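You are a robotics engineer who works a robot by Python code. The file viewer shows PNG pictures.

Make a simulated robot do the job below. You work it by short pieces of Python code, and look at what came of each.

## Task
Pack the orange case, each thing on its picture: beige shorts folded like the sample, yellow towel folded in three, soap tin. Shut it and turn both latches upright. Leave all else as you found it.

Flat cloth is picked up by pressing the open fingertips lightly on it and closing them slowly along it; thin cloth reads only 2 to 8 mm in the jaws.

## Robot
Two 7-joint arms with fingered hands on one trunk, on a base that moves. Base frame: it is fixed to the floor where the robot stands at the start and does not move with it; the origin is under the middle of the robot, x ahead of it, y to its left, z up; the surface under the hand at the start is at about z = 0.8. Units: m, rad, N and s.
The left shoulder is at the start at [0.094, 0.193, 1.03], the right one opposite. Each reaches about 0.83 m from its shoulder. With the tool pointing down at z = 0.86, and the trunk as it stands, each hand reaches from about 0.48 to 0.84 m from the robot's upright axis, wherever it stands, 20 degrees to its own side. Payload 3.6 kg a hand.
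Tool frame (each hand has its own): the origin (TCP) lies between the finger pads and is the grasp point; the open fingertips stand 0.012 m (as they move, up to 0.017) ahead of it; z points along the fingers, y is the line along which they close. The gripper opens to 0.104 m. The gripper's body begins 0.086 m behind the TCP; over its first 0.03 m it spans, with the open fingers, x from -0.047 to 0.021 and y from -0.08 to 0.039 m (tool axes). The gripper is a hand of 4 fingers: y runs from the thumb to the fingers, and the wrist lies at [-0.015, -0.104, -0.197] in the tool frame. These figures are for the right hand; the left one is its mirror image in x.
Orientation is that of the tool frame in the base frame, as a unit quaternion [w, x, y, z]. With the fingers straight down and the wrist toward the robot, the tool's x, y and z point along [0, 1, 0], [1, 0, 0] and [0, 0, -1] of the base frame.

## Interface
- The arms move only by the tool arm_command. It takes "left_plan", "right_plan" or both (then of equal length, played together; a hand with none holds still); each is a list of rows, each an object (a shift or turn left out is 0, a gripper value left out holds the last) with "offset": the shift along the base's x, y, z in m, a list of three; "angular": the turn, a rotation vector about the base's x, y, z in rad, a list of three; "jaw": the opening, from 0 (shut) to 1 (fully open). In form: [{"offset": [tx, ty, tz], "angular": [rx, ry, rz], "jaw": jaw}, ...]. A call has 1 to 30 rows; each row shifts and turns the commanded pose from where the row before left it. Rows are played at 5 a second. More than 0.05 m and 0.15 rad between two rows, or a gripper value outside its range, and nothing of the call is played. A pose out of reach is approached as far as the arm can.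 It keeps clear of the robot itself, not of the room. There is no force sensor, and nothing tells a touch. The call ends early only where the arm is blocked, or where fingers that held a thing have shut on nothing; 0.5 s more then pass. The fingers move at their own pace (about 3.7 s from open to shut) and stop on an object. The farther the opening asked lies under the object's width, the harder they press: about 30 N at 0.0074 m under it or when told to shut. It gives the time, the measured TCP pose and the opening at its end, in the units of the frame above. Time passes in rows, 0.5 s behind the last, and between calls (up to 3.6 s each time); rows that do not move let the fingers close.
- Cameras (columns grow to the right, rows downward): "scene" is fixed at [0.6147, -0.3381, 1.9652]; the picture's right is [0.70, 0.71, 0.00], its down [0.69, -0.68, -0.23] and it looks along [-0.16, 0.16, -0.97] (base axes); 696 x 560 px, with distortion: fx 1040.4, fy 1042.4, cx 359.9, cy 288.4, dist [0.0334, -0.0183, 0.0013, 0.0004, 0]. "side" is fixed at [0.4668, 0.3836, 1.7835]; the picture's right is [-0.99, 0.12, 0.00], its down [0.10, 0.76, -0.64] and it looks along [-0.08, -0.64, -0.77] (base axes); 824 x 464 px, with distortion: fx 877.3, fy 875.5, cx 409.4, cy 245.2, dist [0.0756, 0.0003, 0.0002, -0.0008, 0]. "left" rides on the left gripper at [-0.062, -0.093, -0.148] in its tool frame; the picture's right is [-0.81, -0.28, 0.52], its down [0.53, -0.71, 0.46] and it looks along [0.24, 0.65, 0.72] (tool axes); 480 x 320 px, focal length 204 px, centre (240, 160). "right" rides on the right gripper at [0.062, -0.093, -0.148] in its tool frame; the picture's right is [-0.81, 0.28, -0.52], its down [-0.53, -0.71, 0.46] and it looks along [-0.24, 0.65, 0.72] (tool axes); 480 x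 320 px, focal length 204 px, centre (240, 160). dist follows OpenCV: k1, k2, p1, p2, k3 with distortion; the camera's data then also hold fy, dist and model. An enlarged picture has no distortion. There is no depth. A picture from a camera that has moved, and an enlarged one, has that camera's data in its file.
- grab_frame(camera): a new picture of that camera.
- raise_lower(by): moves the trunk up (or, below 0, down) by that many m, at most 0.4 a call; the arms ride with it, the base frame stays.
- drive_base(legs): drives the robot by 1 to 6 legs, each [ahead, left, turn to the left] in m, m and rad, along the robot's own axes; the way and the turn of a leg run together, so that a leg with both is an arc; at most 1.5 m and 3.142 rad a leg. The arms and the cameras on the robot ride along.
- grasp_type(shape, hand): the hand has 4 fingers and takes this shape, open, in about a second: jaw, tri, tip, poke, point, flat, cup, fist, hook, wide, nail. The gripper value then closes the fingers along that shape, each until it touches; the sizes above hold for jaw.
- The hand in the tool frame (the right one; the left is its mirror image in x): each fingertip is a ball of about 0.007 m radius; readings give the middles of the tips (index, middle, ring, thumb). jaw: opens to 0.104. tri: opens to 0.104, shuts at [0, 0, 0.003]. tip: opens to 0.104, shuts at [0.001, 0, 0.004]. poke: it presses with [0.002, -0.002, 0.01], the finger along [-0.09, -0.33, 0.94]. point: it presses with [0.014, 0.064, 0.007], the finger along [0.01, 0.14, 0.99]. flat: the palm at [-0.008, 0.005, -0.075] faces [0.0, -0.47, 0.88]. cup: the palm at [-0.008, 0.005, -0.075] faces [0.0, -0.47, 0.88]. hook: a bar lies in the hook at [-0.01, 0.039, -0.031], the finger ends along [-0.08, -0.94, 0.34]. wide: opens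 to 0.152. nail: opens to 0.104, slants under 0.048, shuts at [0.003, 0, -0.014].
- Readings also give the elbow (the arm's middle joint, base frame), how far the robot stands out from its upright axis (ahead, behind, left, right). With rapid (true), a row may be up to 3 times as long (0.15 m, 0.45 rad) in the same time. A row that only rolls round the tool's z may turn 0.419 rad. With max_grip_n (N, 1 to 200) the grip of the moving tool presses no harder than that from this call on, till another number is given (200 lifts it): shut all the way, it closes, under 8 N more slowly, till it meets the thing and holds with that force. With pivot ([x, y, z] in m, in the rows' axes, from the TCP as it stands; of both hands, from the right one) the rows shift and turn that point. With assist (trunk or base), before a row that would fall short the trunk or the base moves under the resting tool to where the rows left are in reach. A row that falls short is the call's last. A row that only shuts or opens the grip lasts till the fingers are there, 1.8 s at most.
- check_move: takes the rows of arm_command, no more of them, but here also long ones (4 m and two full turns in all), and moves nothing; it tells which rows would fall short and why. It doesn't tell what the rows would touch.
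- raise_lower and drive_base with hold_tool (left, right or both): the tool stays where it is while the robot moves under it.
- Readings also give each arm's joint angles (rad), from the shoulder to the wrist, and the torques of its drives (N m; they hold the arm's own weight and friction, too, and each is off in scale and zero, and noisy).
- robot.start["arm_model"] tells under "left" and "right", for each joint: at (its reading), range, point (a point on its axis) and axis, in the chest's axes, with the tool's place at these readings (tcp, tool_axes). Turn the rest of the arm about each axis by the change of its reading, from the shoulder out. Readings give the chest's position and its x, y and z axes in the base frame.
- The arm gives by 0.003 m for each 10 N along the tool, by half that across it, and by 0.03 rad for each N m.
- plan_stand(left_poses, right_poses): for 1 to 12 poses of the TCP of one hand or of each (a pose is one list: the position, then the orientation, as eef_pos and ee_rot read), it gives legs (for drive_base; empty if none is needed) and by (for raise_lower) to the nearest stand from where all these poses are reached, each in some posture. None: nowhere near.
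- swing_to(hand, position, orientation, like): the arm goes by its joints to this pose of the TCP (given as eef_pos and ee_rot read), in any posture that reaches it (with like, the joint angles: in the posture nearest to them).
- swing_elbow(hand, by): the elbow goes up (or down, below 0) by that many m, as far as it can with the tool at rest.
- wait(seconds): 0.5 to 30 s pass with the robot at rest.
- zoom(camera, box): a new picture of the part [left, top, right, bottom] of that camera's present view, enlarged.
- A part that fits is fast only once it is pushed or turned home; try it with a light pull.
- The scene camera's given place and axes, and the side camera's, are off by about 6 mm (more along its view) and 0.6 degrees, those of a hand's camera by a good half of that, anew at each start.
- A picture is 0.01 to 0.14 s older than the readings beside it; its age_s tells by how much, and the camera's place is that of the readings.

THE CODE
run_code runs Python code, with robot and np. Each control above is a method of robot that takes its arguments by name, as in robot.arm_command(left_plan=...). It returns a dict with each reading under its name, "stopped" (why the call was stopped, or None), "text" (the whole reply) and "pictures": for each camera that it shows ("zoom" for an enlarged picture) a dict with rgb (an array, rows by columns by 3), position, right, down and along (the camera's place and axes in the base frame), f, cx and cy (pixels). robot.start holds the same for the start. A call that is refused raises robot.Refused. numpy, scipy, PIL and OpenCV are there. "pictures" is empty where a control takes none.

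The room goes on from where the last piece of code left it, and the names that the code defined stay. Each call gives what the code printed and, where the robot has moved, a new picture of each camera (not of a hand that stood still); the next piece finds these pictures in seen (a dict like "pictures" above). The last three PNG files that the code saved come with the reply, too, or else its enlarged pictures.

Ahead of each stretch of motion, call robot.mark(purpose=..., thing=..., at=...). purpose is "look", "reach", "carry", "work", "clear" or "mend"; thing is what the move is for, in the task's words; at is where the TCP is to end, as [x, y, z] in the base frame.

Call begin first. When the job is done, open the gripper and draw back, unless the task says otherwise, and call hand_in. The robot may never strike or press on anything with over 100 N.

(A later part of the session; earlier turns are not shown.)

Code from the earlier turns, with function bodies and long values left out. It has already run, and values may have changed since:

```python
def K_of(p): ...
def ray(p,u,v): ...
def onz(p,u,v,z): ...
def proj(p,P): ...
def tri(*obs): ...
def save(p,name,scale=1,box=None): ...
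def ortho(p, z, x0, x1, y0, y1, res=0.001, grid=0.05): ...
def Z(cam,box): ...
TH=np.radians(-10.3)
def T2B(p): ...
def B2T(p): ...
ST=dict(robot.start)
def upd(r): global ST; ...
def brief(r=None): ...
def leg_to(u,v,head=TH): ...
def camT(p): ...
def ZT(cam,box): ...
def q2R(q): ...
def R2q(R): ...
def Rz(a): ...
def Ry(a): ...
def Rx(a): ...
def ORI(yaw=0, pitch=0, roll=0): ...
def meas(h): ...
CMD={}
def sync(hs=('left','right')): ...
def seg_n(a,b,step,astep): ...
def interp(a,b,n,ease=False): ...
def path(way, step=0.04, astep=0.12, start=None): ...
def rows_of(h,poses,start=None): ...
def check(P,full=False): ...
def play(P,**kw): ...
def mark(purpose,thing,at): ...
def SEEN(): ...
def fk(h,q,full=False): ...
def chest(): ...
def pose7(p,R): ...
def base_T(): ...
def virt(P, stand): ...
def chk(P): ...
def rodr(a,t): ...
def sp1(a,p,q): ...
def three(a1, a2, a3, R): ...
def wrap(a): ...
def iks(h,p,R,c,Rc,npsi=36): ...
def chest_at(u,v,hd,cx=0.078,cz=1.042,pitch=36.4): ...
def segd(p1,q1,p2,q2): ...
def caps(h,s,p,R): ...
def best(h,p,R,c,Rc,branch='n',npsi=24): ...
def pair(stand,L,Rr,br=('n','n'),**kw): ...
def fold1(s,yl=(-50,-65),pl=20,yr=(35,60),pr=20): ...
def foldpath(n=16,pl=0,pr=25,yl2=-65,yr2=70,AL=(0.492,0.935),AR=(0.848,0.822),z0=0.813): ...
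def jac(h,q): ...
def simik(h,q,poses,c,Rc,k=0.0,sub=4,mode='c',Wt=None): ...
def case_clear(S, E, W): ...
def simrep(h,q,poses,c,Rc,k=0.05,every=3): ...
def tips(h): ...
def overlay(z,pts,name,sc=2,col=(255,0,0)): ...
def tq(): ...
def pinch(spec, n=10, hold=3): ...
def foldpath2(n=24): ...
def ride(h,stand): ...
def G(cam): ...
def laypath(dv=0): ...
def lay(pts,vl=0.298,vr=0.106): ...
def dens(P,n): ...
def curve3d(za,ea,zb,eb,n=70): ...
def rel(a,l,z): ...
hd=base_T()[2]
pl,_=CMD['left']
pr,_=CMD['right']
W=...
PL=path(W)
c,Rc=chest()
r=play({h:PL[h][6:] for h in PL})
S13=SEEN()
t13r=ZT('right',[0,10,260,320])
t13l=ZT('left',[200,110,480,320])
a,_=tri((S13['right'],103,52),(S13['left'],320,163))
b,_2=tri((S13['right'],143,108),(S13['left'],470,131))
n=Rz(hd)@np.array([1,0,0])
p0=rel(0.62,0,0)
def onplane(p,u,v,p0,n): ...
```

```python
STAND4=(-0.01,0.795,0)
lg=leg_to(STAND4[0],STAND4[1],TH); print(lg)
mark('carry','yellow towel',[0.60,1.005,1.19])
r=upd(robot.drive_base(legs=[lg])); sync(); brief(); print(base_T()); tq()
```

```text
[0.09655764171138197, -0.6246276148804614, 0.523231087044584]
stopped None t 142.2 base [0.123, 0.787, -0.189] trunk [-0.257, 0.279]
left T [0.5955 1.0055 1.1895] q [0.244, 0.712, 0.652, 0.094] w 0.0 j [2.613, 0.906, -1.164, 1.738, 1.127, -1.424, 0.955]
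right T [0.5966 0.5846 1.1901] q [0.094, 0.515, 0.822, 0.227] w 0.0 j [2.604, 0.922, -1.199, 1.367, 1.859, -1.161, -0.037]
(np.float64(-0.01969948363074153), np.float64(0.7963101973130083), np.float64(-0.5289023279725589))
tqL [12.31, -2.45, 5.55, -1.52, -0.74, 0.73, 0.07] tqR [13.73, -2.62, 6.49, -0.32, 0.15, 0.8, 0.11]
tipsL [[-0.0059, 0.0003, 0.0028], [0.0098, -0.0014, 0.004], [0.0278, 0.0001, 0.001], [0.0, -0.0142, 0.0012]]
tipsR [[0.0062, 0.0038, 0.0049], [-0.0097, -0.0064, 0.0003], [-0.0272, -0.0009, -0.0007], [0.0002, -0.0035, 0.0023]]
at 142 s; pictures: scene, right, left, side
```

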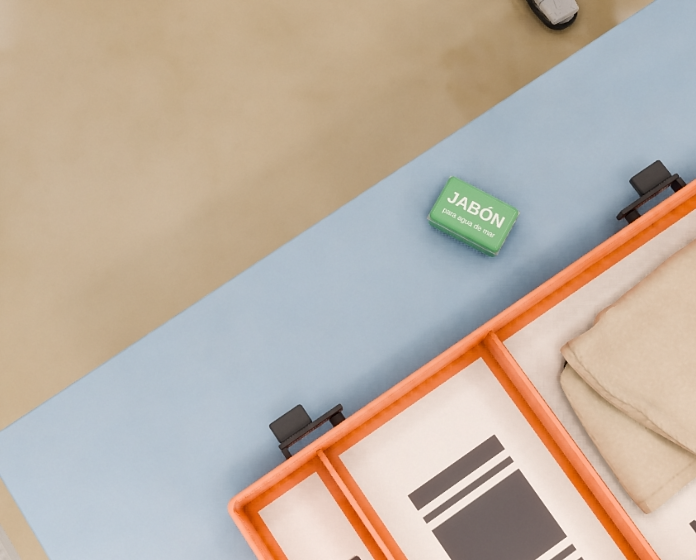

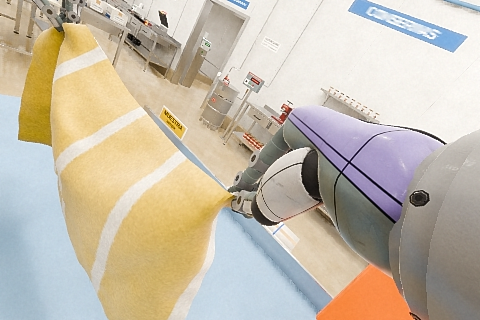

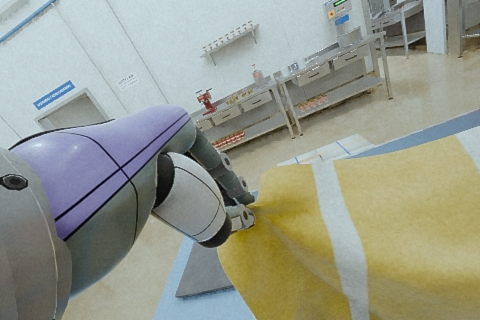

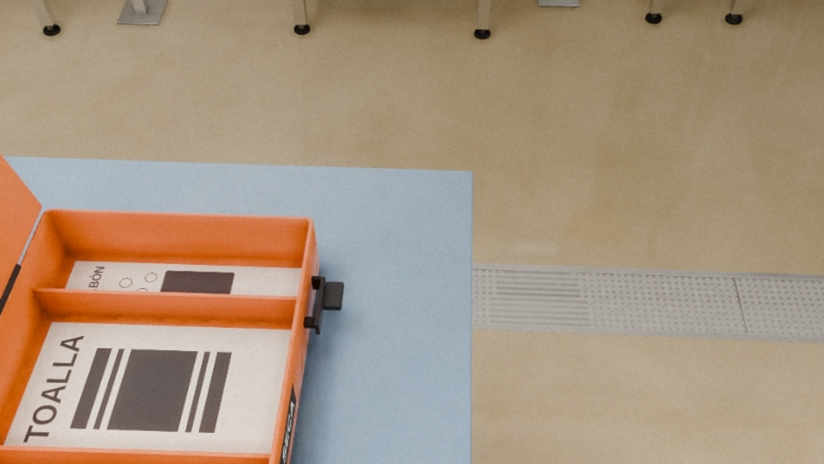

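```python
def lay2(pts):
    W=[]
    for ul,zl,ur,zr,pit,yr,st in pts:
        W.append({'left':([ul,1.013,zl],ORI(6,pit,-9)),'right':([ur,0.578,zr],ORI(yr,pit,3)),'step':st})
    return W
PL=path(lay2([(0.46,1.165,0.46,1.18,27,30,0.03),(0.40,1.13,0.40,1.155,25,28,0.025),(0.41,1.095,0.41,1.125,24,28,0.02),(0.46,1.055,0.465,1.085,22,28,0.02),(0.56,0.975,0.58,0.995,16,26,0.022),(0.66,0.885,0.69,0.895,9,24,0.02),(0.708,0.835,0.745,0.838,5,22,0.016),(0.716,0.822,0.755,0.822,4,22,0.008)]))
r=check(PL); c,Rc=chest()
for h in PL: simrep(h,ST[h+'_joint angles'],PL[h],c,Rc,every=5)
print(len(PL['left']))
```

```text
every row is in reach
left fingertips at the last pose, as now bent (base frame): [[0.886, 0.863, 0.82], [0.886, 0.878, 0.817], [0.888, 0.896, 0.817], [0.872, 0.87, 0.819]]
right fingertips at the last pose, as now bent (base frame): [[0.849, 0.442, 0.818], [0.842, 0.423, 0.821], [0.851, 0.407, 0.821], [0.843, 0.433, 0.82]]
l 0 E [0.262 1.226 1.121] W [0.382 1.036 1.304] clear 0.320 mg 0.35 [ 2.62  0.96 -1.14  1.84  1.15 -1.47  0.99]
l 5 E [0.204 1.265 1.106] W [0.257 1.04  1.279] clear 0.723 mg 0.26 [ 2.65  1.18 -0.99  2.26  1.37 -1.67  1.14]
l 10 E [0.177 1.282 1.076] W [0.246 1.04  1.22 ] clear 0.723 mg 0.06 [ 2.51  1.31 -0.97  2.46  1.36 -1.59  1.23]
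l 15 E [0.201 1.275 1.055] W [0.32  1.041 1.176] clear 0.326 mg 0.16 [ 2.3   1.26 -1.06  2.35  1.14 -1.46  1.2 ]
l 20 E [0.237 1.259 1.033] W [0.403 1.042 1.131] clear 0.220 mg 0.38 [ 2.15  1.14 -1.15  2.13  1.   -1.33  1.12]
l 25 E [0.273 1.234 1.012] W [0.477 1.044 1.086] clear 0.164 mg 0.65 [ 2.06  1.   -1.19  1.87  0.95 -1.22  1.03]
l 30 E [0.308 1.2   0.992] W [0.547 1.045 1.042] clear 0.120 mg 0.89 [ 2.    0.84 -1.22  1.55  0.96 -1.11  0.89]
l 35 E [0.331 1.169 0.979] W [0.591 1.046 1.01 ] clear 0.107 mg 0.96 [ 1.96  0.72 -1.22  1.3   0.99 -1.05  0.77]
l 36 E [0.333 1.166 0.978] W [0.594 1.046 1.007] clear 0.106 mg 0.97 [ 1.96  0.7  -1.22  1.27  1.   -1.04  0.75]
left min clear 0.106 min margin 0.05
r 0 E [0.248 0.353 1.116] W [0.434 0.455 1.312] clear 0.283 mg 0.35 [ 2.61  1.   -1.19  1.5   1.83 -1.17  0.06]
r 5 E [0.171 0.309 1.092] W [0.295 0.467 1.301] clear 0.335 mg 0.31 [ 2.66  1.28 -1.06  2.    1.81 -1.28  0.4 ]
r 10 E [0.145 0.298 1.069] W [0.282 0.474 1.253] clear 0.349 mg 0.33 [ 2.53  1.4  -1.02  2.18  1.78 -1.23  0.46]
r 15 E [0.183 0.308 1.058] W [0.362 0.479 1.207] clear 0.288 mg 0.44 [ 2.34  1.29 -1.09  2.07  1.61 -1.13  0.39]
r 20 E [0.236 0.332 1.041] W [0.452 0.487 1.155] clear 0.213 mg 0.68 [ 2.2   1.12 -1.16  1.84  1.48 -1.06  0.3 ]
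r 25 E [0.285 0.367 1.021] W [0.531 0.495 1.104] clear 0.152 mg 0.85 [ 2.12  0.93 -1.2   1.54  1.42 -1.02  0.18]
r 30 E [0.331 0.419 1.003] W [0.604 0.504 1.053] clear 0.113 mg 0.90 [ 2.06  0.7  -1.21  1.15  1.41 -0.99 -0.  ]
r 35 E [0.364 0.479 0.995] W [0.651 0.51  1.015] clear 0.108 mg 0.70 [ 2.05  0.48 -1.19  0.74  1.44 -0.97 -0.21]
r 36 E [0.367 0.487 0.995] W [0.655 0.51  1.01 ] clear 0.110 mg 0.65 [ 2.05  0.45 -1.18  0.68  1.44 -0.97 -0.25]
right min clear 0.107 min margin 0.30
37
at 144 s; pictures: scene, side
```

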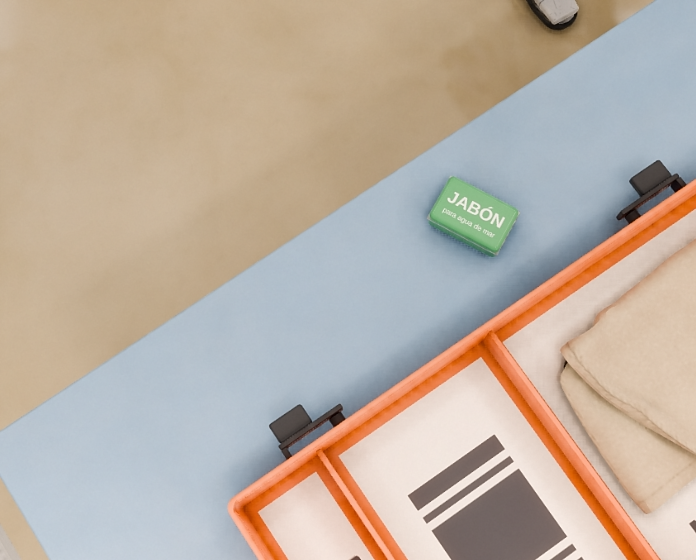

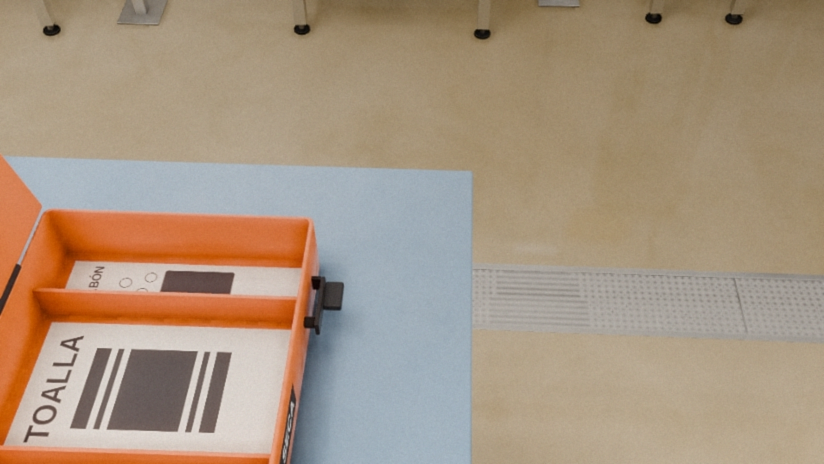

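```python
def lay2(pts):
    return [{'left':([ul,1.009,zl],ORI(6,pit,-9)),'right':([ur,0.581,zr],ORI(yr,pit,3)),'step':st} for ul,zl,ur,zr,pit,yr,st in pts]
PL=path(lay2([(0.45,1.175,0.45,1.19,27,30,0.03),(0.395,1.16,0.395,1.18,25,28,0.02),(0.40,1.125,0.40,1.15,24,28,0.018),(0.44,1.085,0.44,1.112,23,28,0.018),(0.50,1.035,0.51,1.06,19,27,0.02),(0.56,0.98,0.58,1.0,14,26,0.022)]))
r=check(PL)
if 'every row is in reach' in r['text']:
    mark('work','yellow towel',[0.716,1.009,0.822]); r=play(PL); tq()
```

```text
every row is in reach
left fingertips at the last pose, as now bent (base frame): [[0.732, 0.887, 0.978], [0.733, 0.903, 0.974], [0.735, 0.921, 0.975], [0.719, 0.894, 0.974]]
right fingertips at the last pose, as now bent (base frame): [[0.678, 0.477, 0.997], [0.671, 0.457, 0.998], [0.682, 0.442, 0.999], [0.672, 0.467, 0.997]]
err {'left': (array([ 0.0008,  0.0006, -0.0008]), 0.004), 'right': (array([ 0.001 ,  0.0009, -0.0009]), 0.002)} w {'left': 0.0, 'right': 0.0} t 148.9
["left joints allow a turn about the tool's z of: [3.665, -2.443]", "right joints allow a turn about the tool's z of: [3.142, -1.92]"]
tqL [11.41, 0.42, 6.43, -0.57, -0.82, 0.59, 0.06] tqR [13.36, 0.03, 7.76, -0.39, -0.21, 0.71, 0.06]
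tipsL [[-0.0059, 0.0003, 0.0028], [0.0098, -0.002, 0.0027], [0.0278, 0.0001, 0.001], [0.0, -0.0142, 0.0012]]
tipsR [[0.0067, 0.0053, 0.0053], [-0.0097, -0.0064, 0.0003], [-0.0272, -0.0009, -0.0007], [0.0002, -0.0035, 0.0023]]
at 149 s; pictures: scene, right, left, side
```

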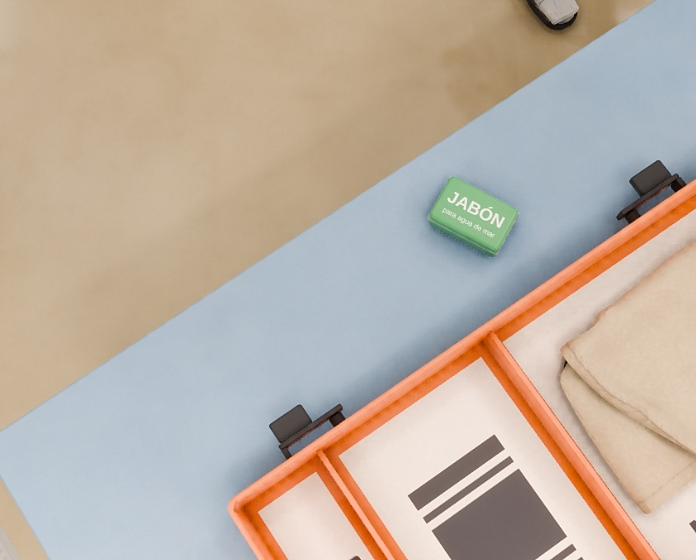

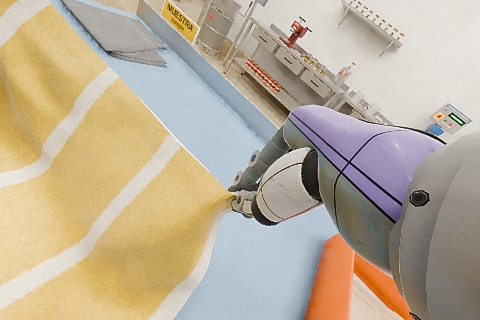

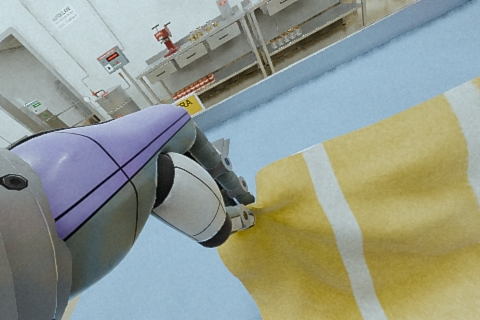

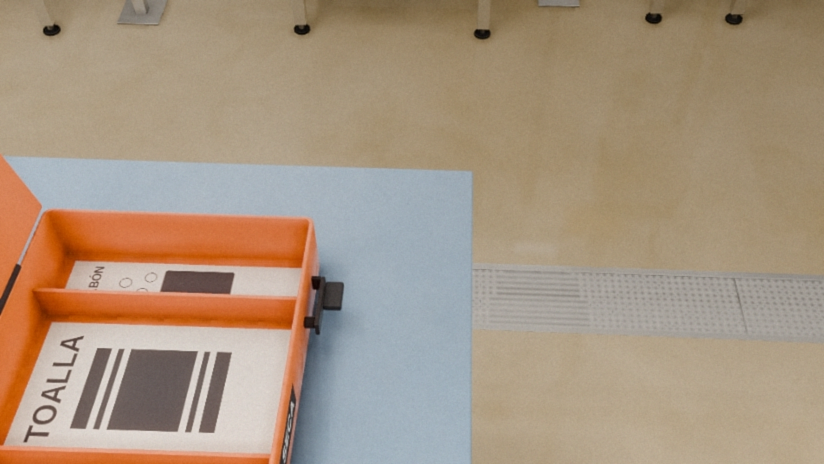

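```python
W=lay2([(0.66,0.885,0.69,0.895,9,24,0.02),(0.708,0.835,0.745,0.838,5,22,0.016),(0.717,0.821,0.756,0.822,3,22,0.008)])
for i,w in enumerate(W):
    w['left'][0][1]+=0.001*(i+1); w['right'][0][1]-=0.001*(i+1)
PL=path(W); r=play(PL); tq()
save(ZT('left',[170,110,400,320]),'a.png',2); save(ZT('right',[100,110,330,320]),'b.png',2)
```

```text
err {'left': (array([ 0.    ,  0.0005, -0.0004]), 0.005), 'right': (array([ 0.001, -0.   ,  0.   ]), 0.002)} w {'left': 0.0, 'right': 0.0} t 153.8
["left joints allow a turn about the tool's z of: [1.047, -1.396]", "right joints allow a turn about the tool's z of: [1.222, 0.0]"]
tqL [17.17, 1.42, 5.92, 1.2, -0.41, 0.53, 0.09] tqR [20.83, 0.59, 4.75, 1.41, 0.15, 0.57, 0.11]
tipsL [[-0.0065, -0.0006, 0.0031], [0.0098, -0.002, 0.0027], [0.0278, 0.0001, 0.001], [0.0002, -0.0148, 0.0014]]
tipsR [[0.0067, 0.0053, 0.0053], [-0.0097, -0.0064, 0.0003], [-0.0272, -0.0009, -0.0007], [0.0002, -0.0035, 0.0023]]
at 154 s; pictures: scene, right, left, side, a.png, b.png
```

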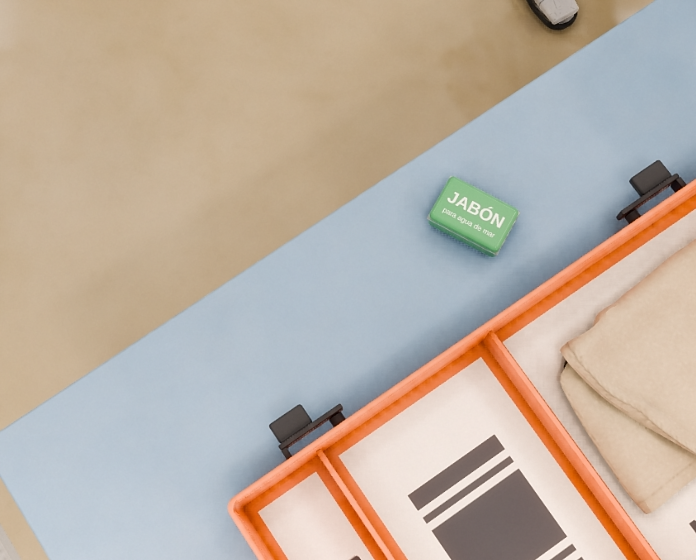

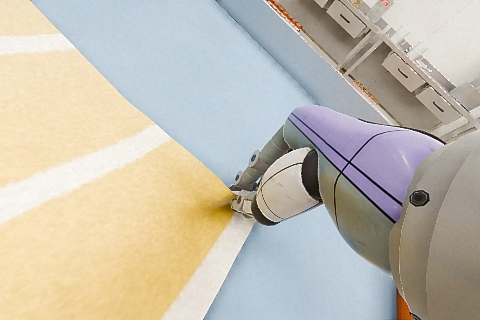

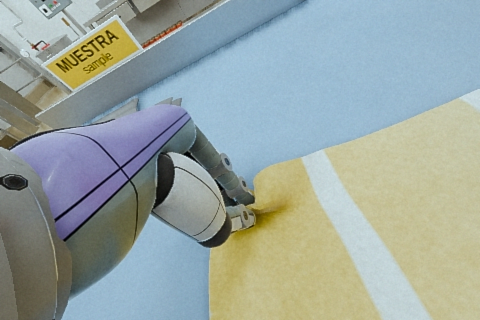

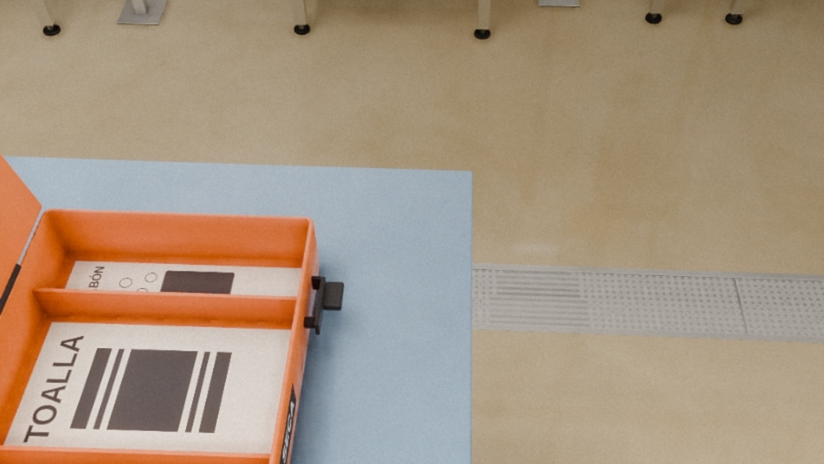

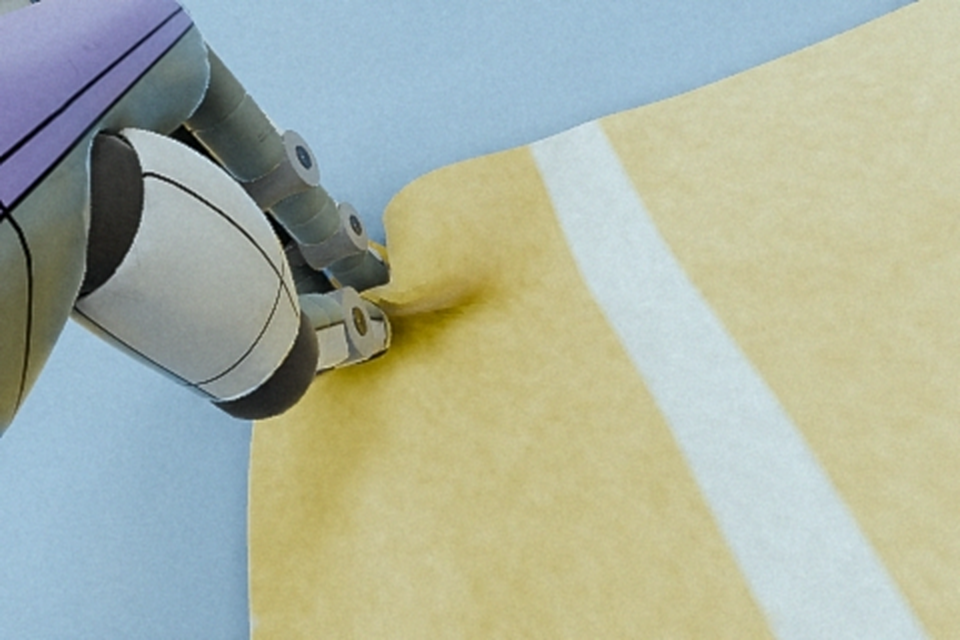

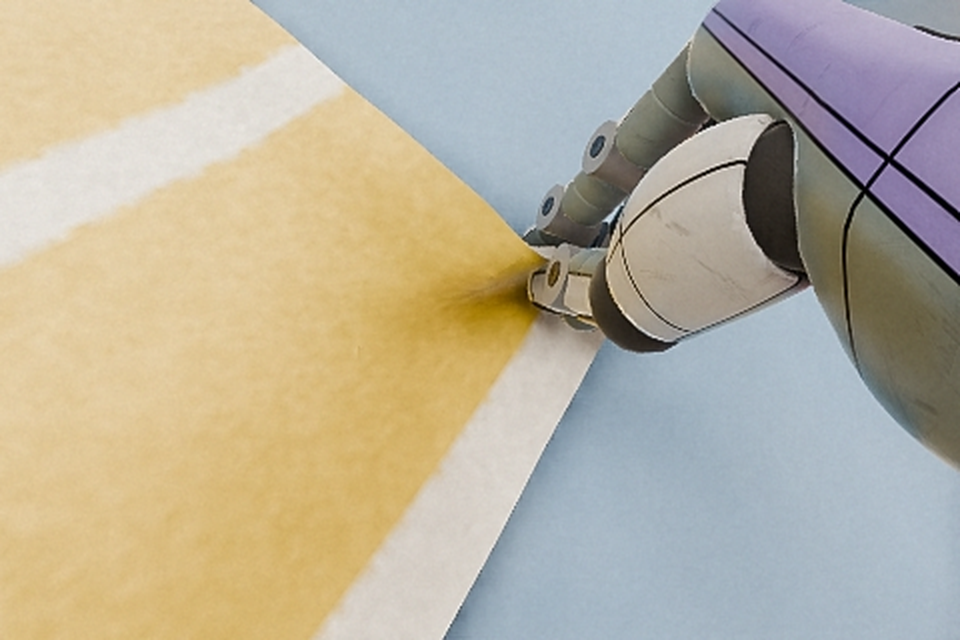

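```python
pl,Rl=CMD['left']; pr,Rr=CMD['right']
P=path([{'left':(pl+[0.008,0.002,0.003],None,0.42),'right':(pr+[0.004,0,0.006],None,0.42),'n':7},
        {'left':(pl+[0.012,0.003,0.05],None,0.42),'right':(pr+[0.0,0,0.055],None,0.42),'step':0.02},
        {'left':([0.56,0.95,1.02],ORI(-8,4),0.4),'right':([0.54,0.64,1.02],ORI(0,4),0.4)}])
r=check(P)
if 'every row is in reach' in r['text']:
    mark('clear','yellow towel',[0.56,0.95,1.02]); r=play(P)
    gl=G('left'); gr=G('right')
    a=ortho(gl,0.803,0.36,0.86,0.48,1.14,0.0007,0.05); b=ortho(gr,0.803,0.36,0.86,0.48,1.14,0.0007,0.05); save(a,'a.png'); save(b,'b.png')
```

```text
every row is in reach
left fingertips at the last pose, as now bent (base frame): [[0.719, 0.831, 1.016], [0.723, 0.846, 1.016], [0.73, 0.863, 1.018], [0.707, 0.841, 1.016]]
right fingertips at the last pose, as now bent (base frame): [[0.653, 0.539, 1.016], [0.638, 0.524, 1.02], [0.64, 0.506, 1.02], [0.642, 0.533, 1.018]]
err {'left': (array([0.0002, 0.0016, 0.    ]), 0.006), 'right': (array([ 0.0004, -0.001 , -0.0002]), 0.007)} w {'left': 0.0419, 'right': 0.0422} t 157.8
["left joints allow a turn about the tool's z of: [2.094, -2.269]", "right joints allow a turn about the tool's z of: [2.269, -2.443]"]
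at 158 s; pictures: scene, right, left, side, a.png, b.png
```

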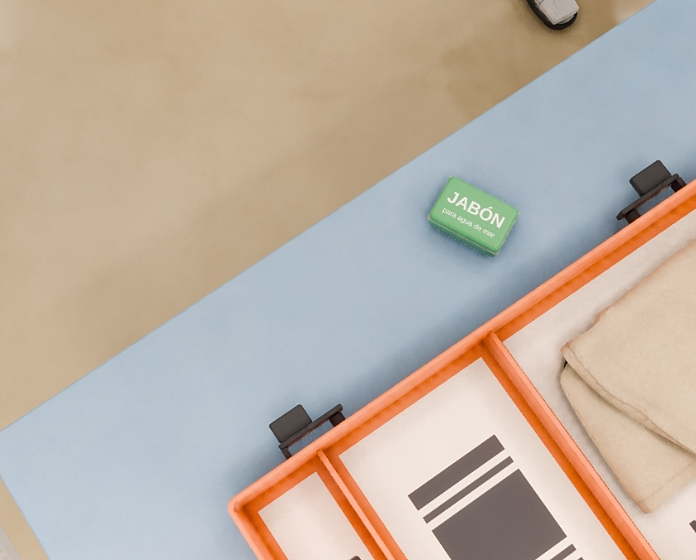

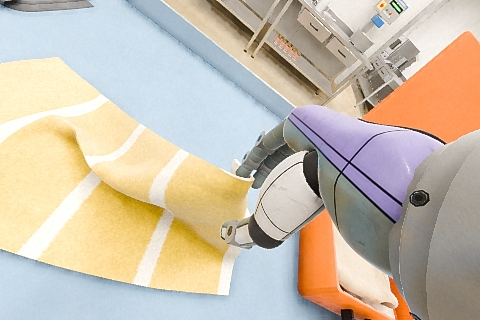

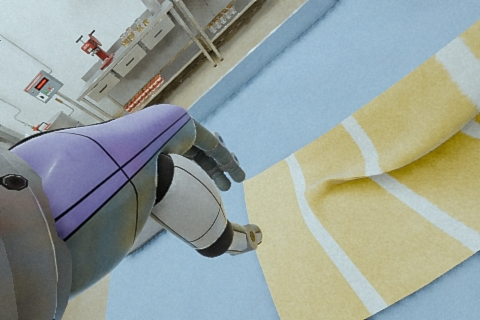

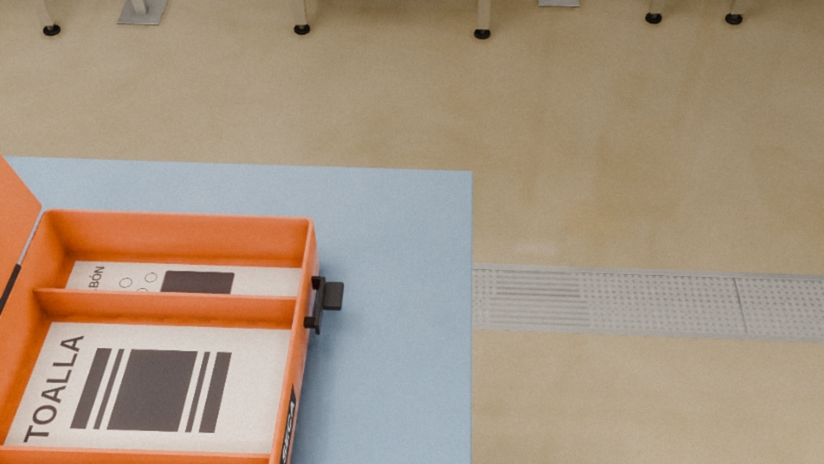

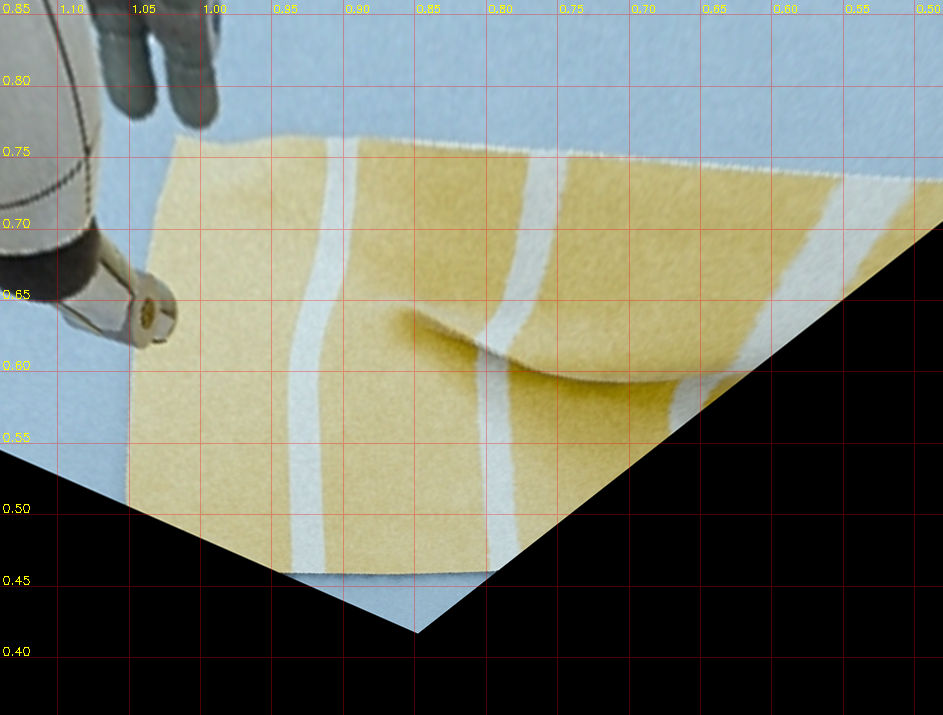

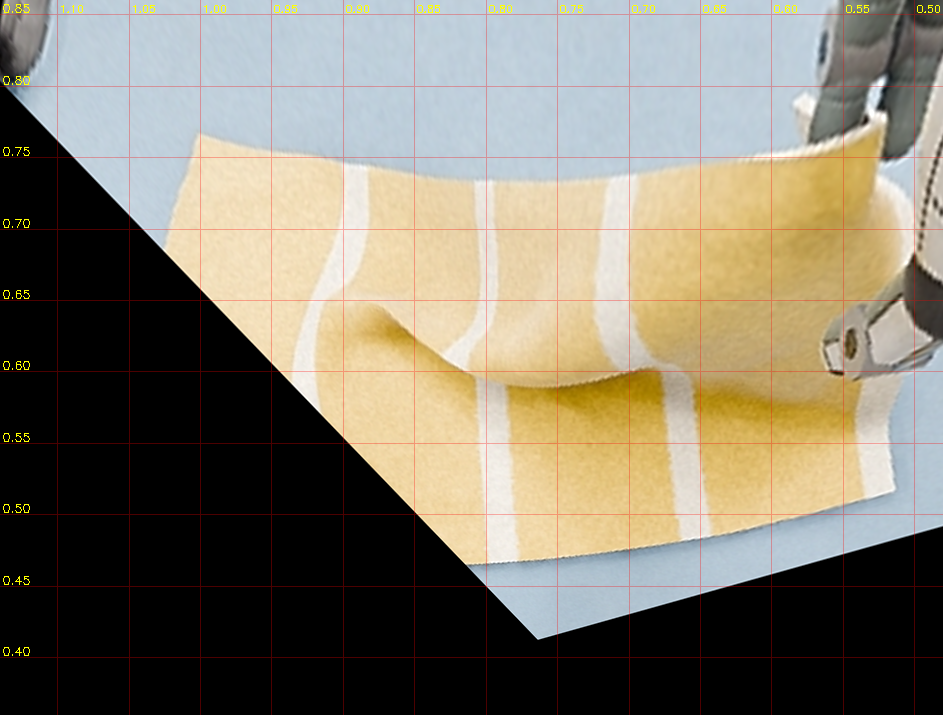

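```python
tq(); save(ZT('right',[210,135,290,215]),'a.png',2.5); save(ZT('right',[0,40,290,310]),'b.png',2.5)
```

```text
tqL [13.98, -1.41, 6.5, -1.28, -0.49, 0.42, 0.03] tqR [13.62, -1.78, 7.28, -2.05, -0.54, 0.21, 0.05]
tipsL [[-0.006, 0.028, 0.004], [0.0115, 0.0285, 0.004], [0.0282, 0.0294, -0.0002], [-0.0005, -0.029, 0.0036]]
tipsR [[0.0055, 0.0274, 0.004], [-0.0109, 0.028, 0.0037], [-0.0272, 0.0277, -0.0003], [-0.0002, -0.0299, 0.0027]]
at 159 s; pictures: a.png, b.png
```

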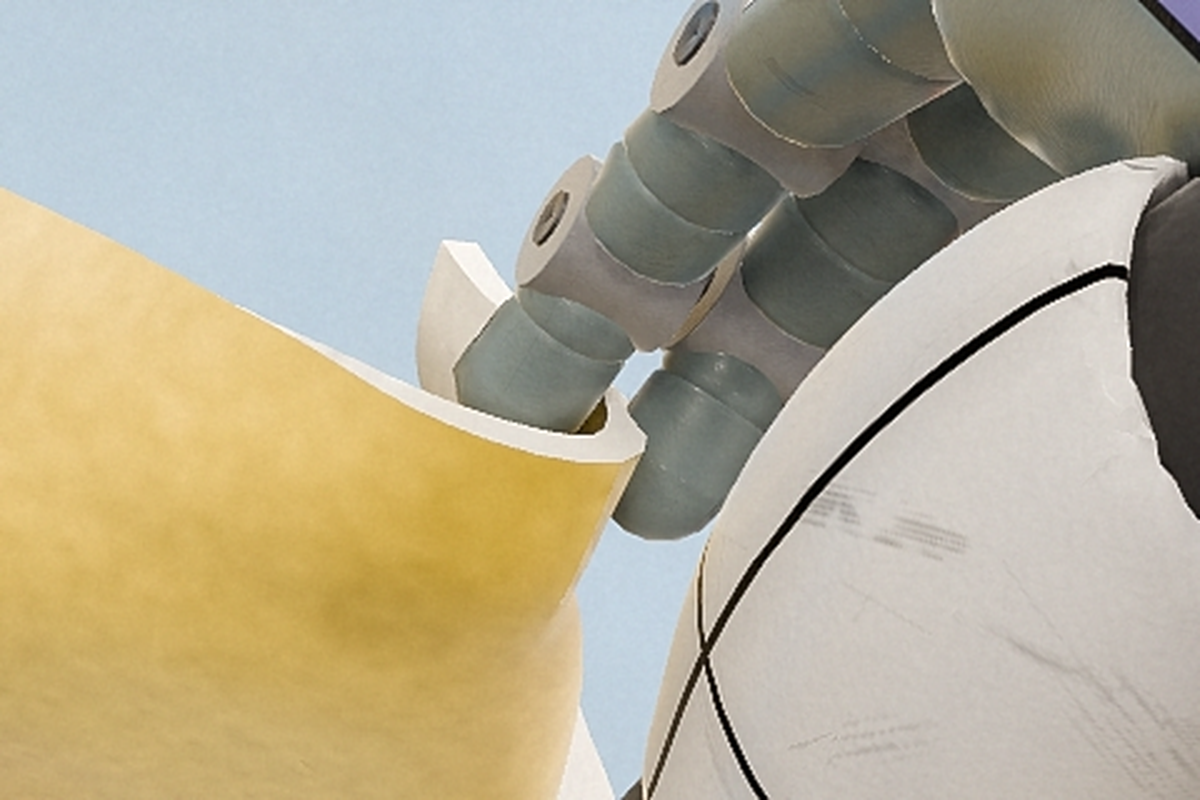

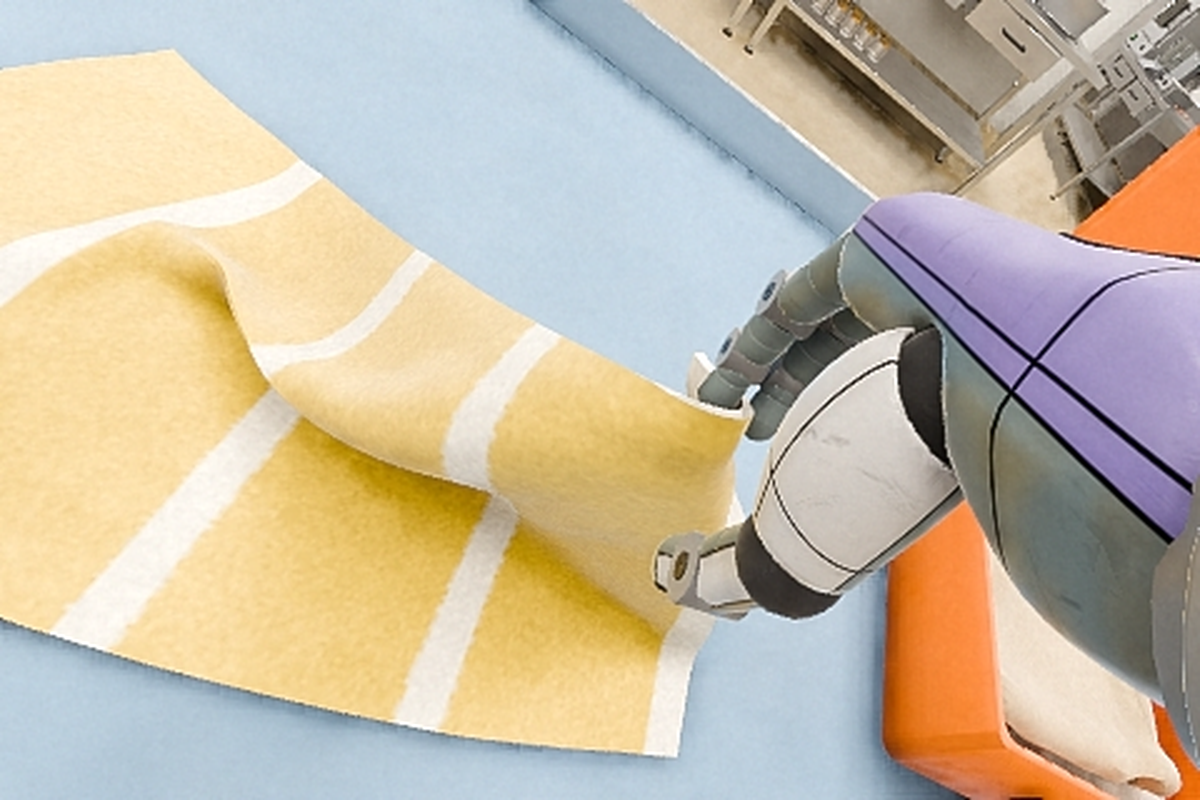

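```python
P=path([{'right':([0.63,0.585,0.94],ORI(8,4)),'step':0.025},{'right':([0.715,0.553,0.855],ORI(14,2)),'step':0.02},{'right':([0.735,0.548,0.829],ORI(15,0)),'step':0.012}])
r=check(P)
if 'every row is in reach' in r['text']:
    mark('mend','caught corner of the yellow towel',[0.735,0.548,0.829]); r=play(P)
    save(ZT('right',[100,110,330,320]),'a.png',2)
    r=upd(robot.grasp_type(shape='tip',hand='right')); print(r['stopped'],ST['right_fingertips'],ST['right_grip_width'])
    save(ZT('right',[100,110,330,320]),'b.png',2)
```

```text
every row is in reach
right fingertips at the last pose, as now bent (base frame): [[0.849, 0.415, 0.826], [0.85, 0.398, 0.826], [0.852, 0.383, 0.83], [0.793, 0.405, 0.827]]
err {'right': (array([ 0.0002, -0.0002,  0.0009]), 0.003)} w {'right': 0.0413} t 162.8
["right joints allow a turn about the tool's z of: [1.396, -0.349]"]
None [[0.0001, 0.0579, 0.0037], [-0.0085, -0.0044, -0.0432], [-0.0252, -0.0065, -0.0514], [-0.001, -0.0585, 0.0016]] 0.0997
at 164 s; pictures: scene, right, side, a.png, b.png
```

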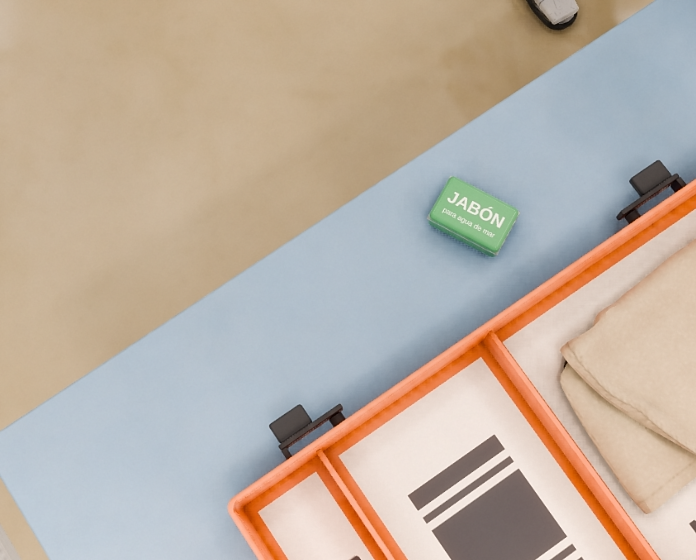

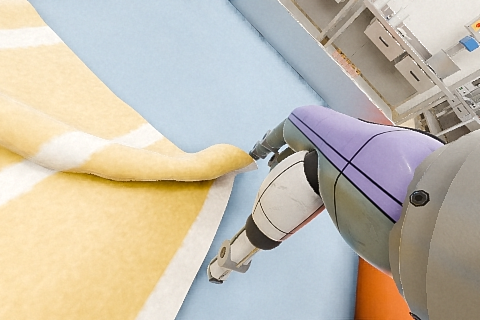

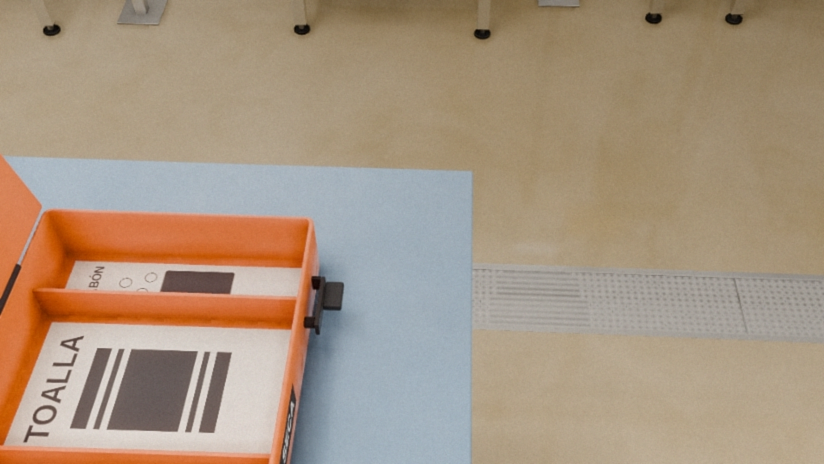

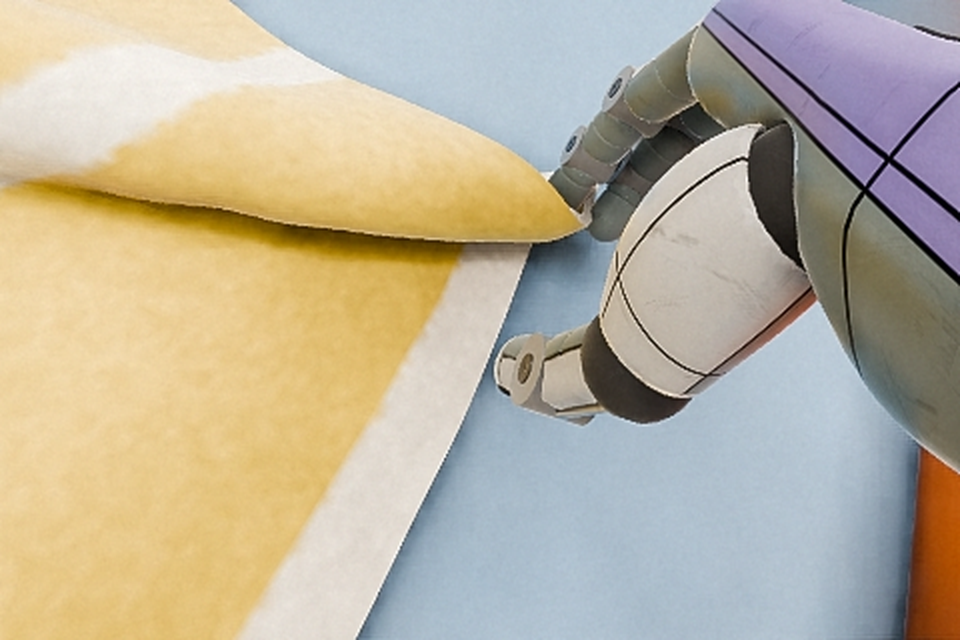

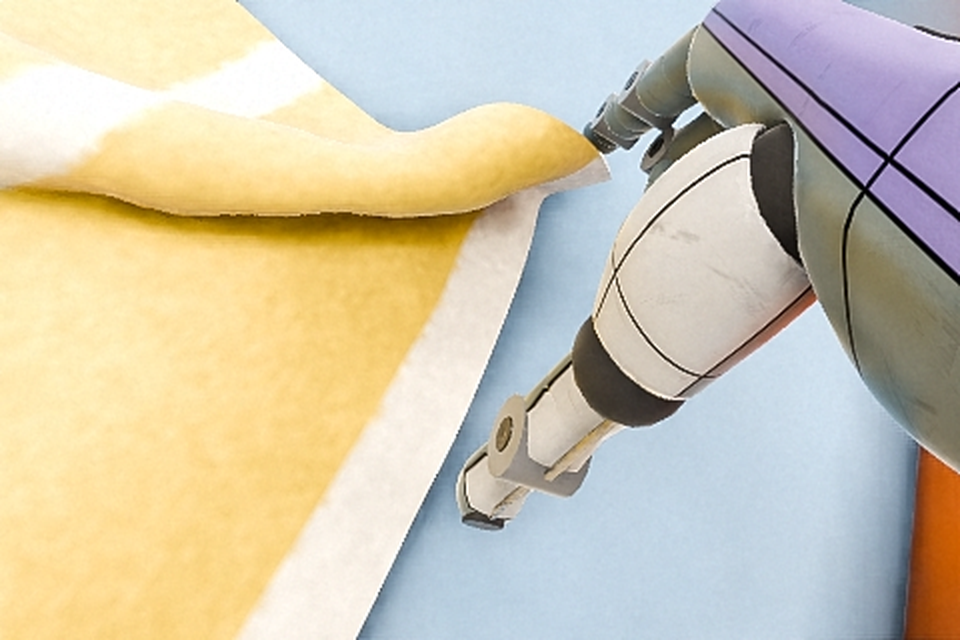

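```python
gl=G('left'); gr=G('right')
a=ortho(gl,0.803,0.40,0.88,0.48,1.10,0.0007,0.05); b=ortho(gr,0.803,0.40,0.88,0.48,1.10,0.0007,0.05)
m=(a.sum(2)<40)[...,None]; save(np.where(m,b,a),'a.png'); save(b,'b.png')
z14=ZT('right',[190,125,280,190]); save(z14,'c.png',2.5)
```

```text
at 164 s; pictures: a.png, b.png, c.png
```

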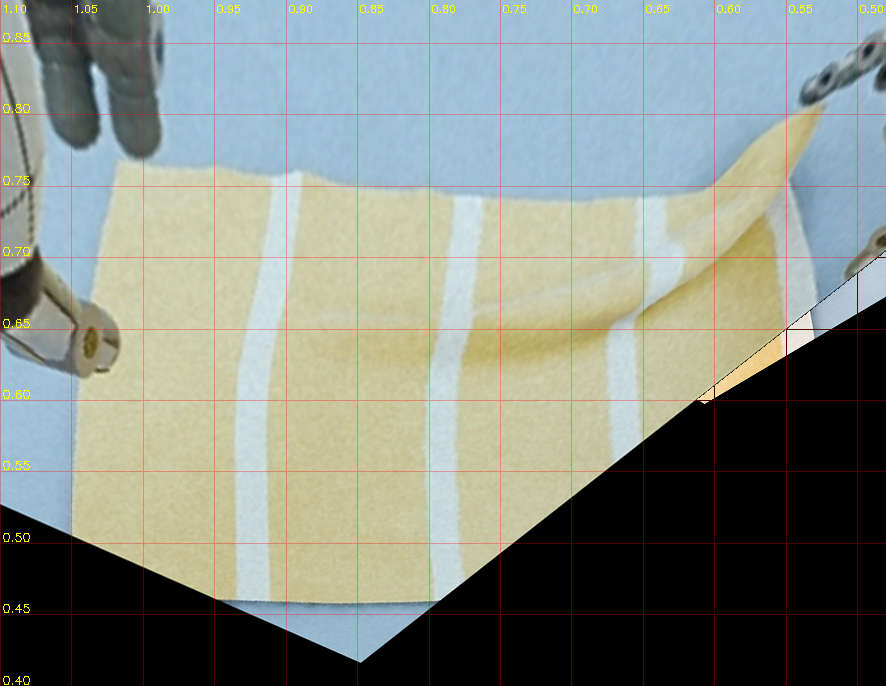

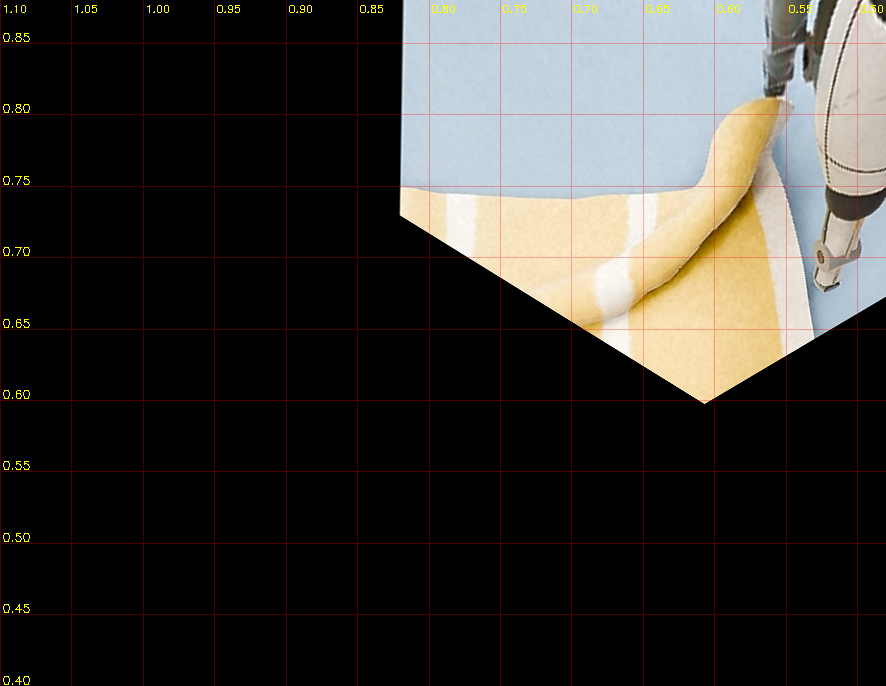

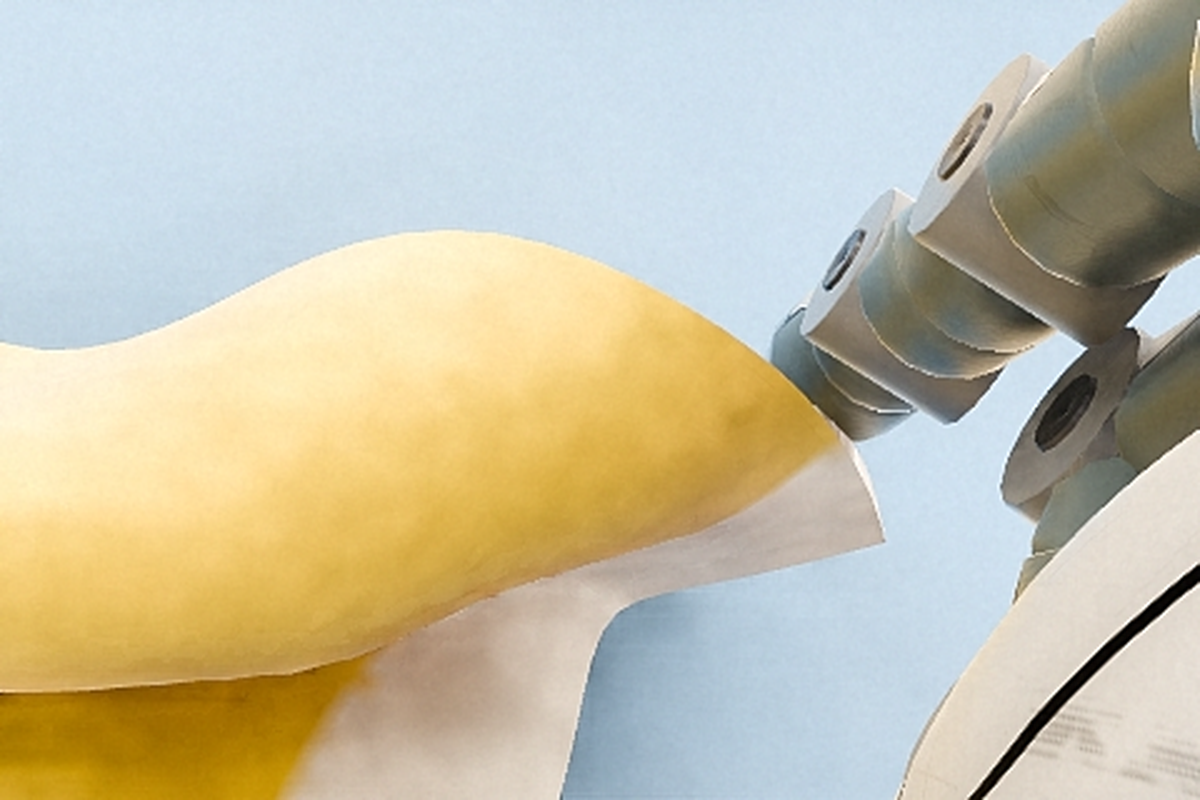

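```python
Rp=ORI(8,11); th=np.array(ST['right_fingertips'][3])
def tcp_for(ball,R,off): return np.array(ball)-R@off
b0=np.array([0.548,0.572,0.8092]); b1=np.array([0.482,0.578,0.8092])
p,R=CMD['right']
P=path([{'right':(p+[0.004,-0.012,0.04],None),'step':0.02},{'right':(tcp_for(b0+[0.01,0,0.03],Rp,th),Rp),'step':0.035},{'right':(tcp_for(b0,Rp,th),Rp),'step':0.008},{'right':(tcp_for(b1,Rp,th),Rp),'step':0.008}])
r=check(P); print(len(P['right']))
if 'every row is in reach' in r['text']:
    mark('mend','ridge in the yellow towel',P['right'][-1][0]); r=play(P); tq()
    gl=G('left'); gr=G('right')
    a=ortho(gl,0.803,0.38,0.86,0.48,1.10,0.0007,0.05); b=ortho(gr,0.803,0.38,0.86,0.48,1.10,0.0007,0.05)
    m=(a.sum(2)<40)[...,None]; save(np.where(m,b,a),'a.png'); save(b,'b.png')
```

```text
every row is in reach
right fingertips at the last pose, as now bent (base frame): [[0.692, 0.478, 0.832], [0.622, 0.472, 0.865], [0.617, 0.456, 0.874], [0.577, 0.483, 0.809]]
20
err {'right': (array([ 0.0003, -0.0007,  0.0013]), 0.003)} w {'right': 0.0941} t 168.6
["right joints allow a turn about the tool's z of: [2.094, -3.665]"]
tqL [13.68, -1.24, 6.09, -0.94, -0.61, 0.51, 0.04] tqR [10.78, 1.6, 7.32, 0.2, -0.44, 0.26, 0.05]
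tipsL [[-0.006, 0.028, 0.004], [0.0115, 0.0285, 0.004], [0.0282, 0.0294, -0.0002], [-0.0005, -0.029, 0.0036]]
tipsR [[0.0007, 0.0581, 0.0024], [-0.0087, -0.0041, -0.0469], [-0.0248, -0.0085, -0.0545], [0.0003, -0.0558, 0.0006]]
at 169 s; pictures: scene, right, side, a.png, b.png
```

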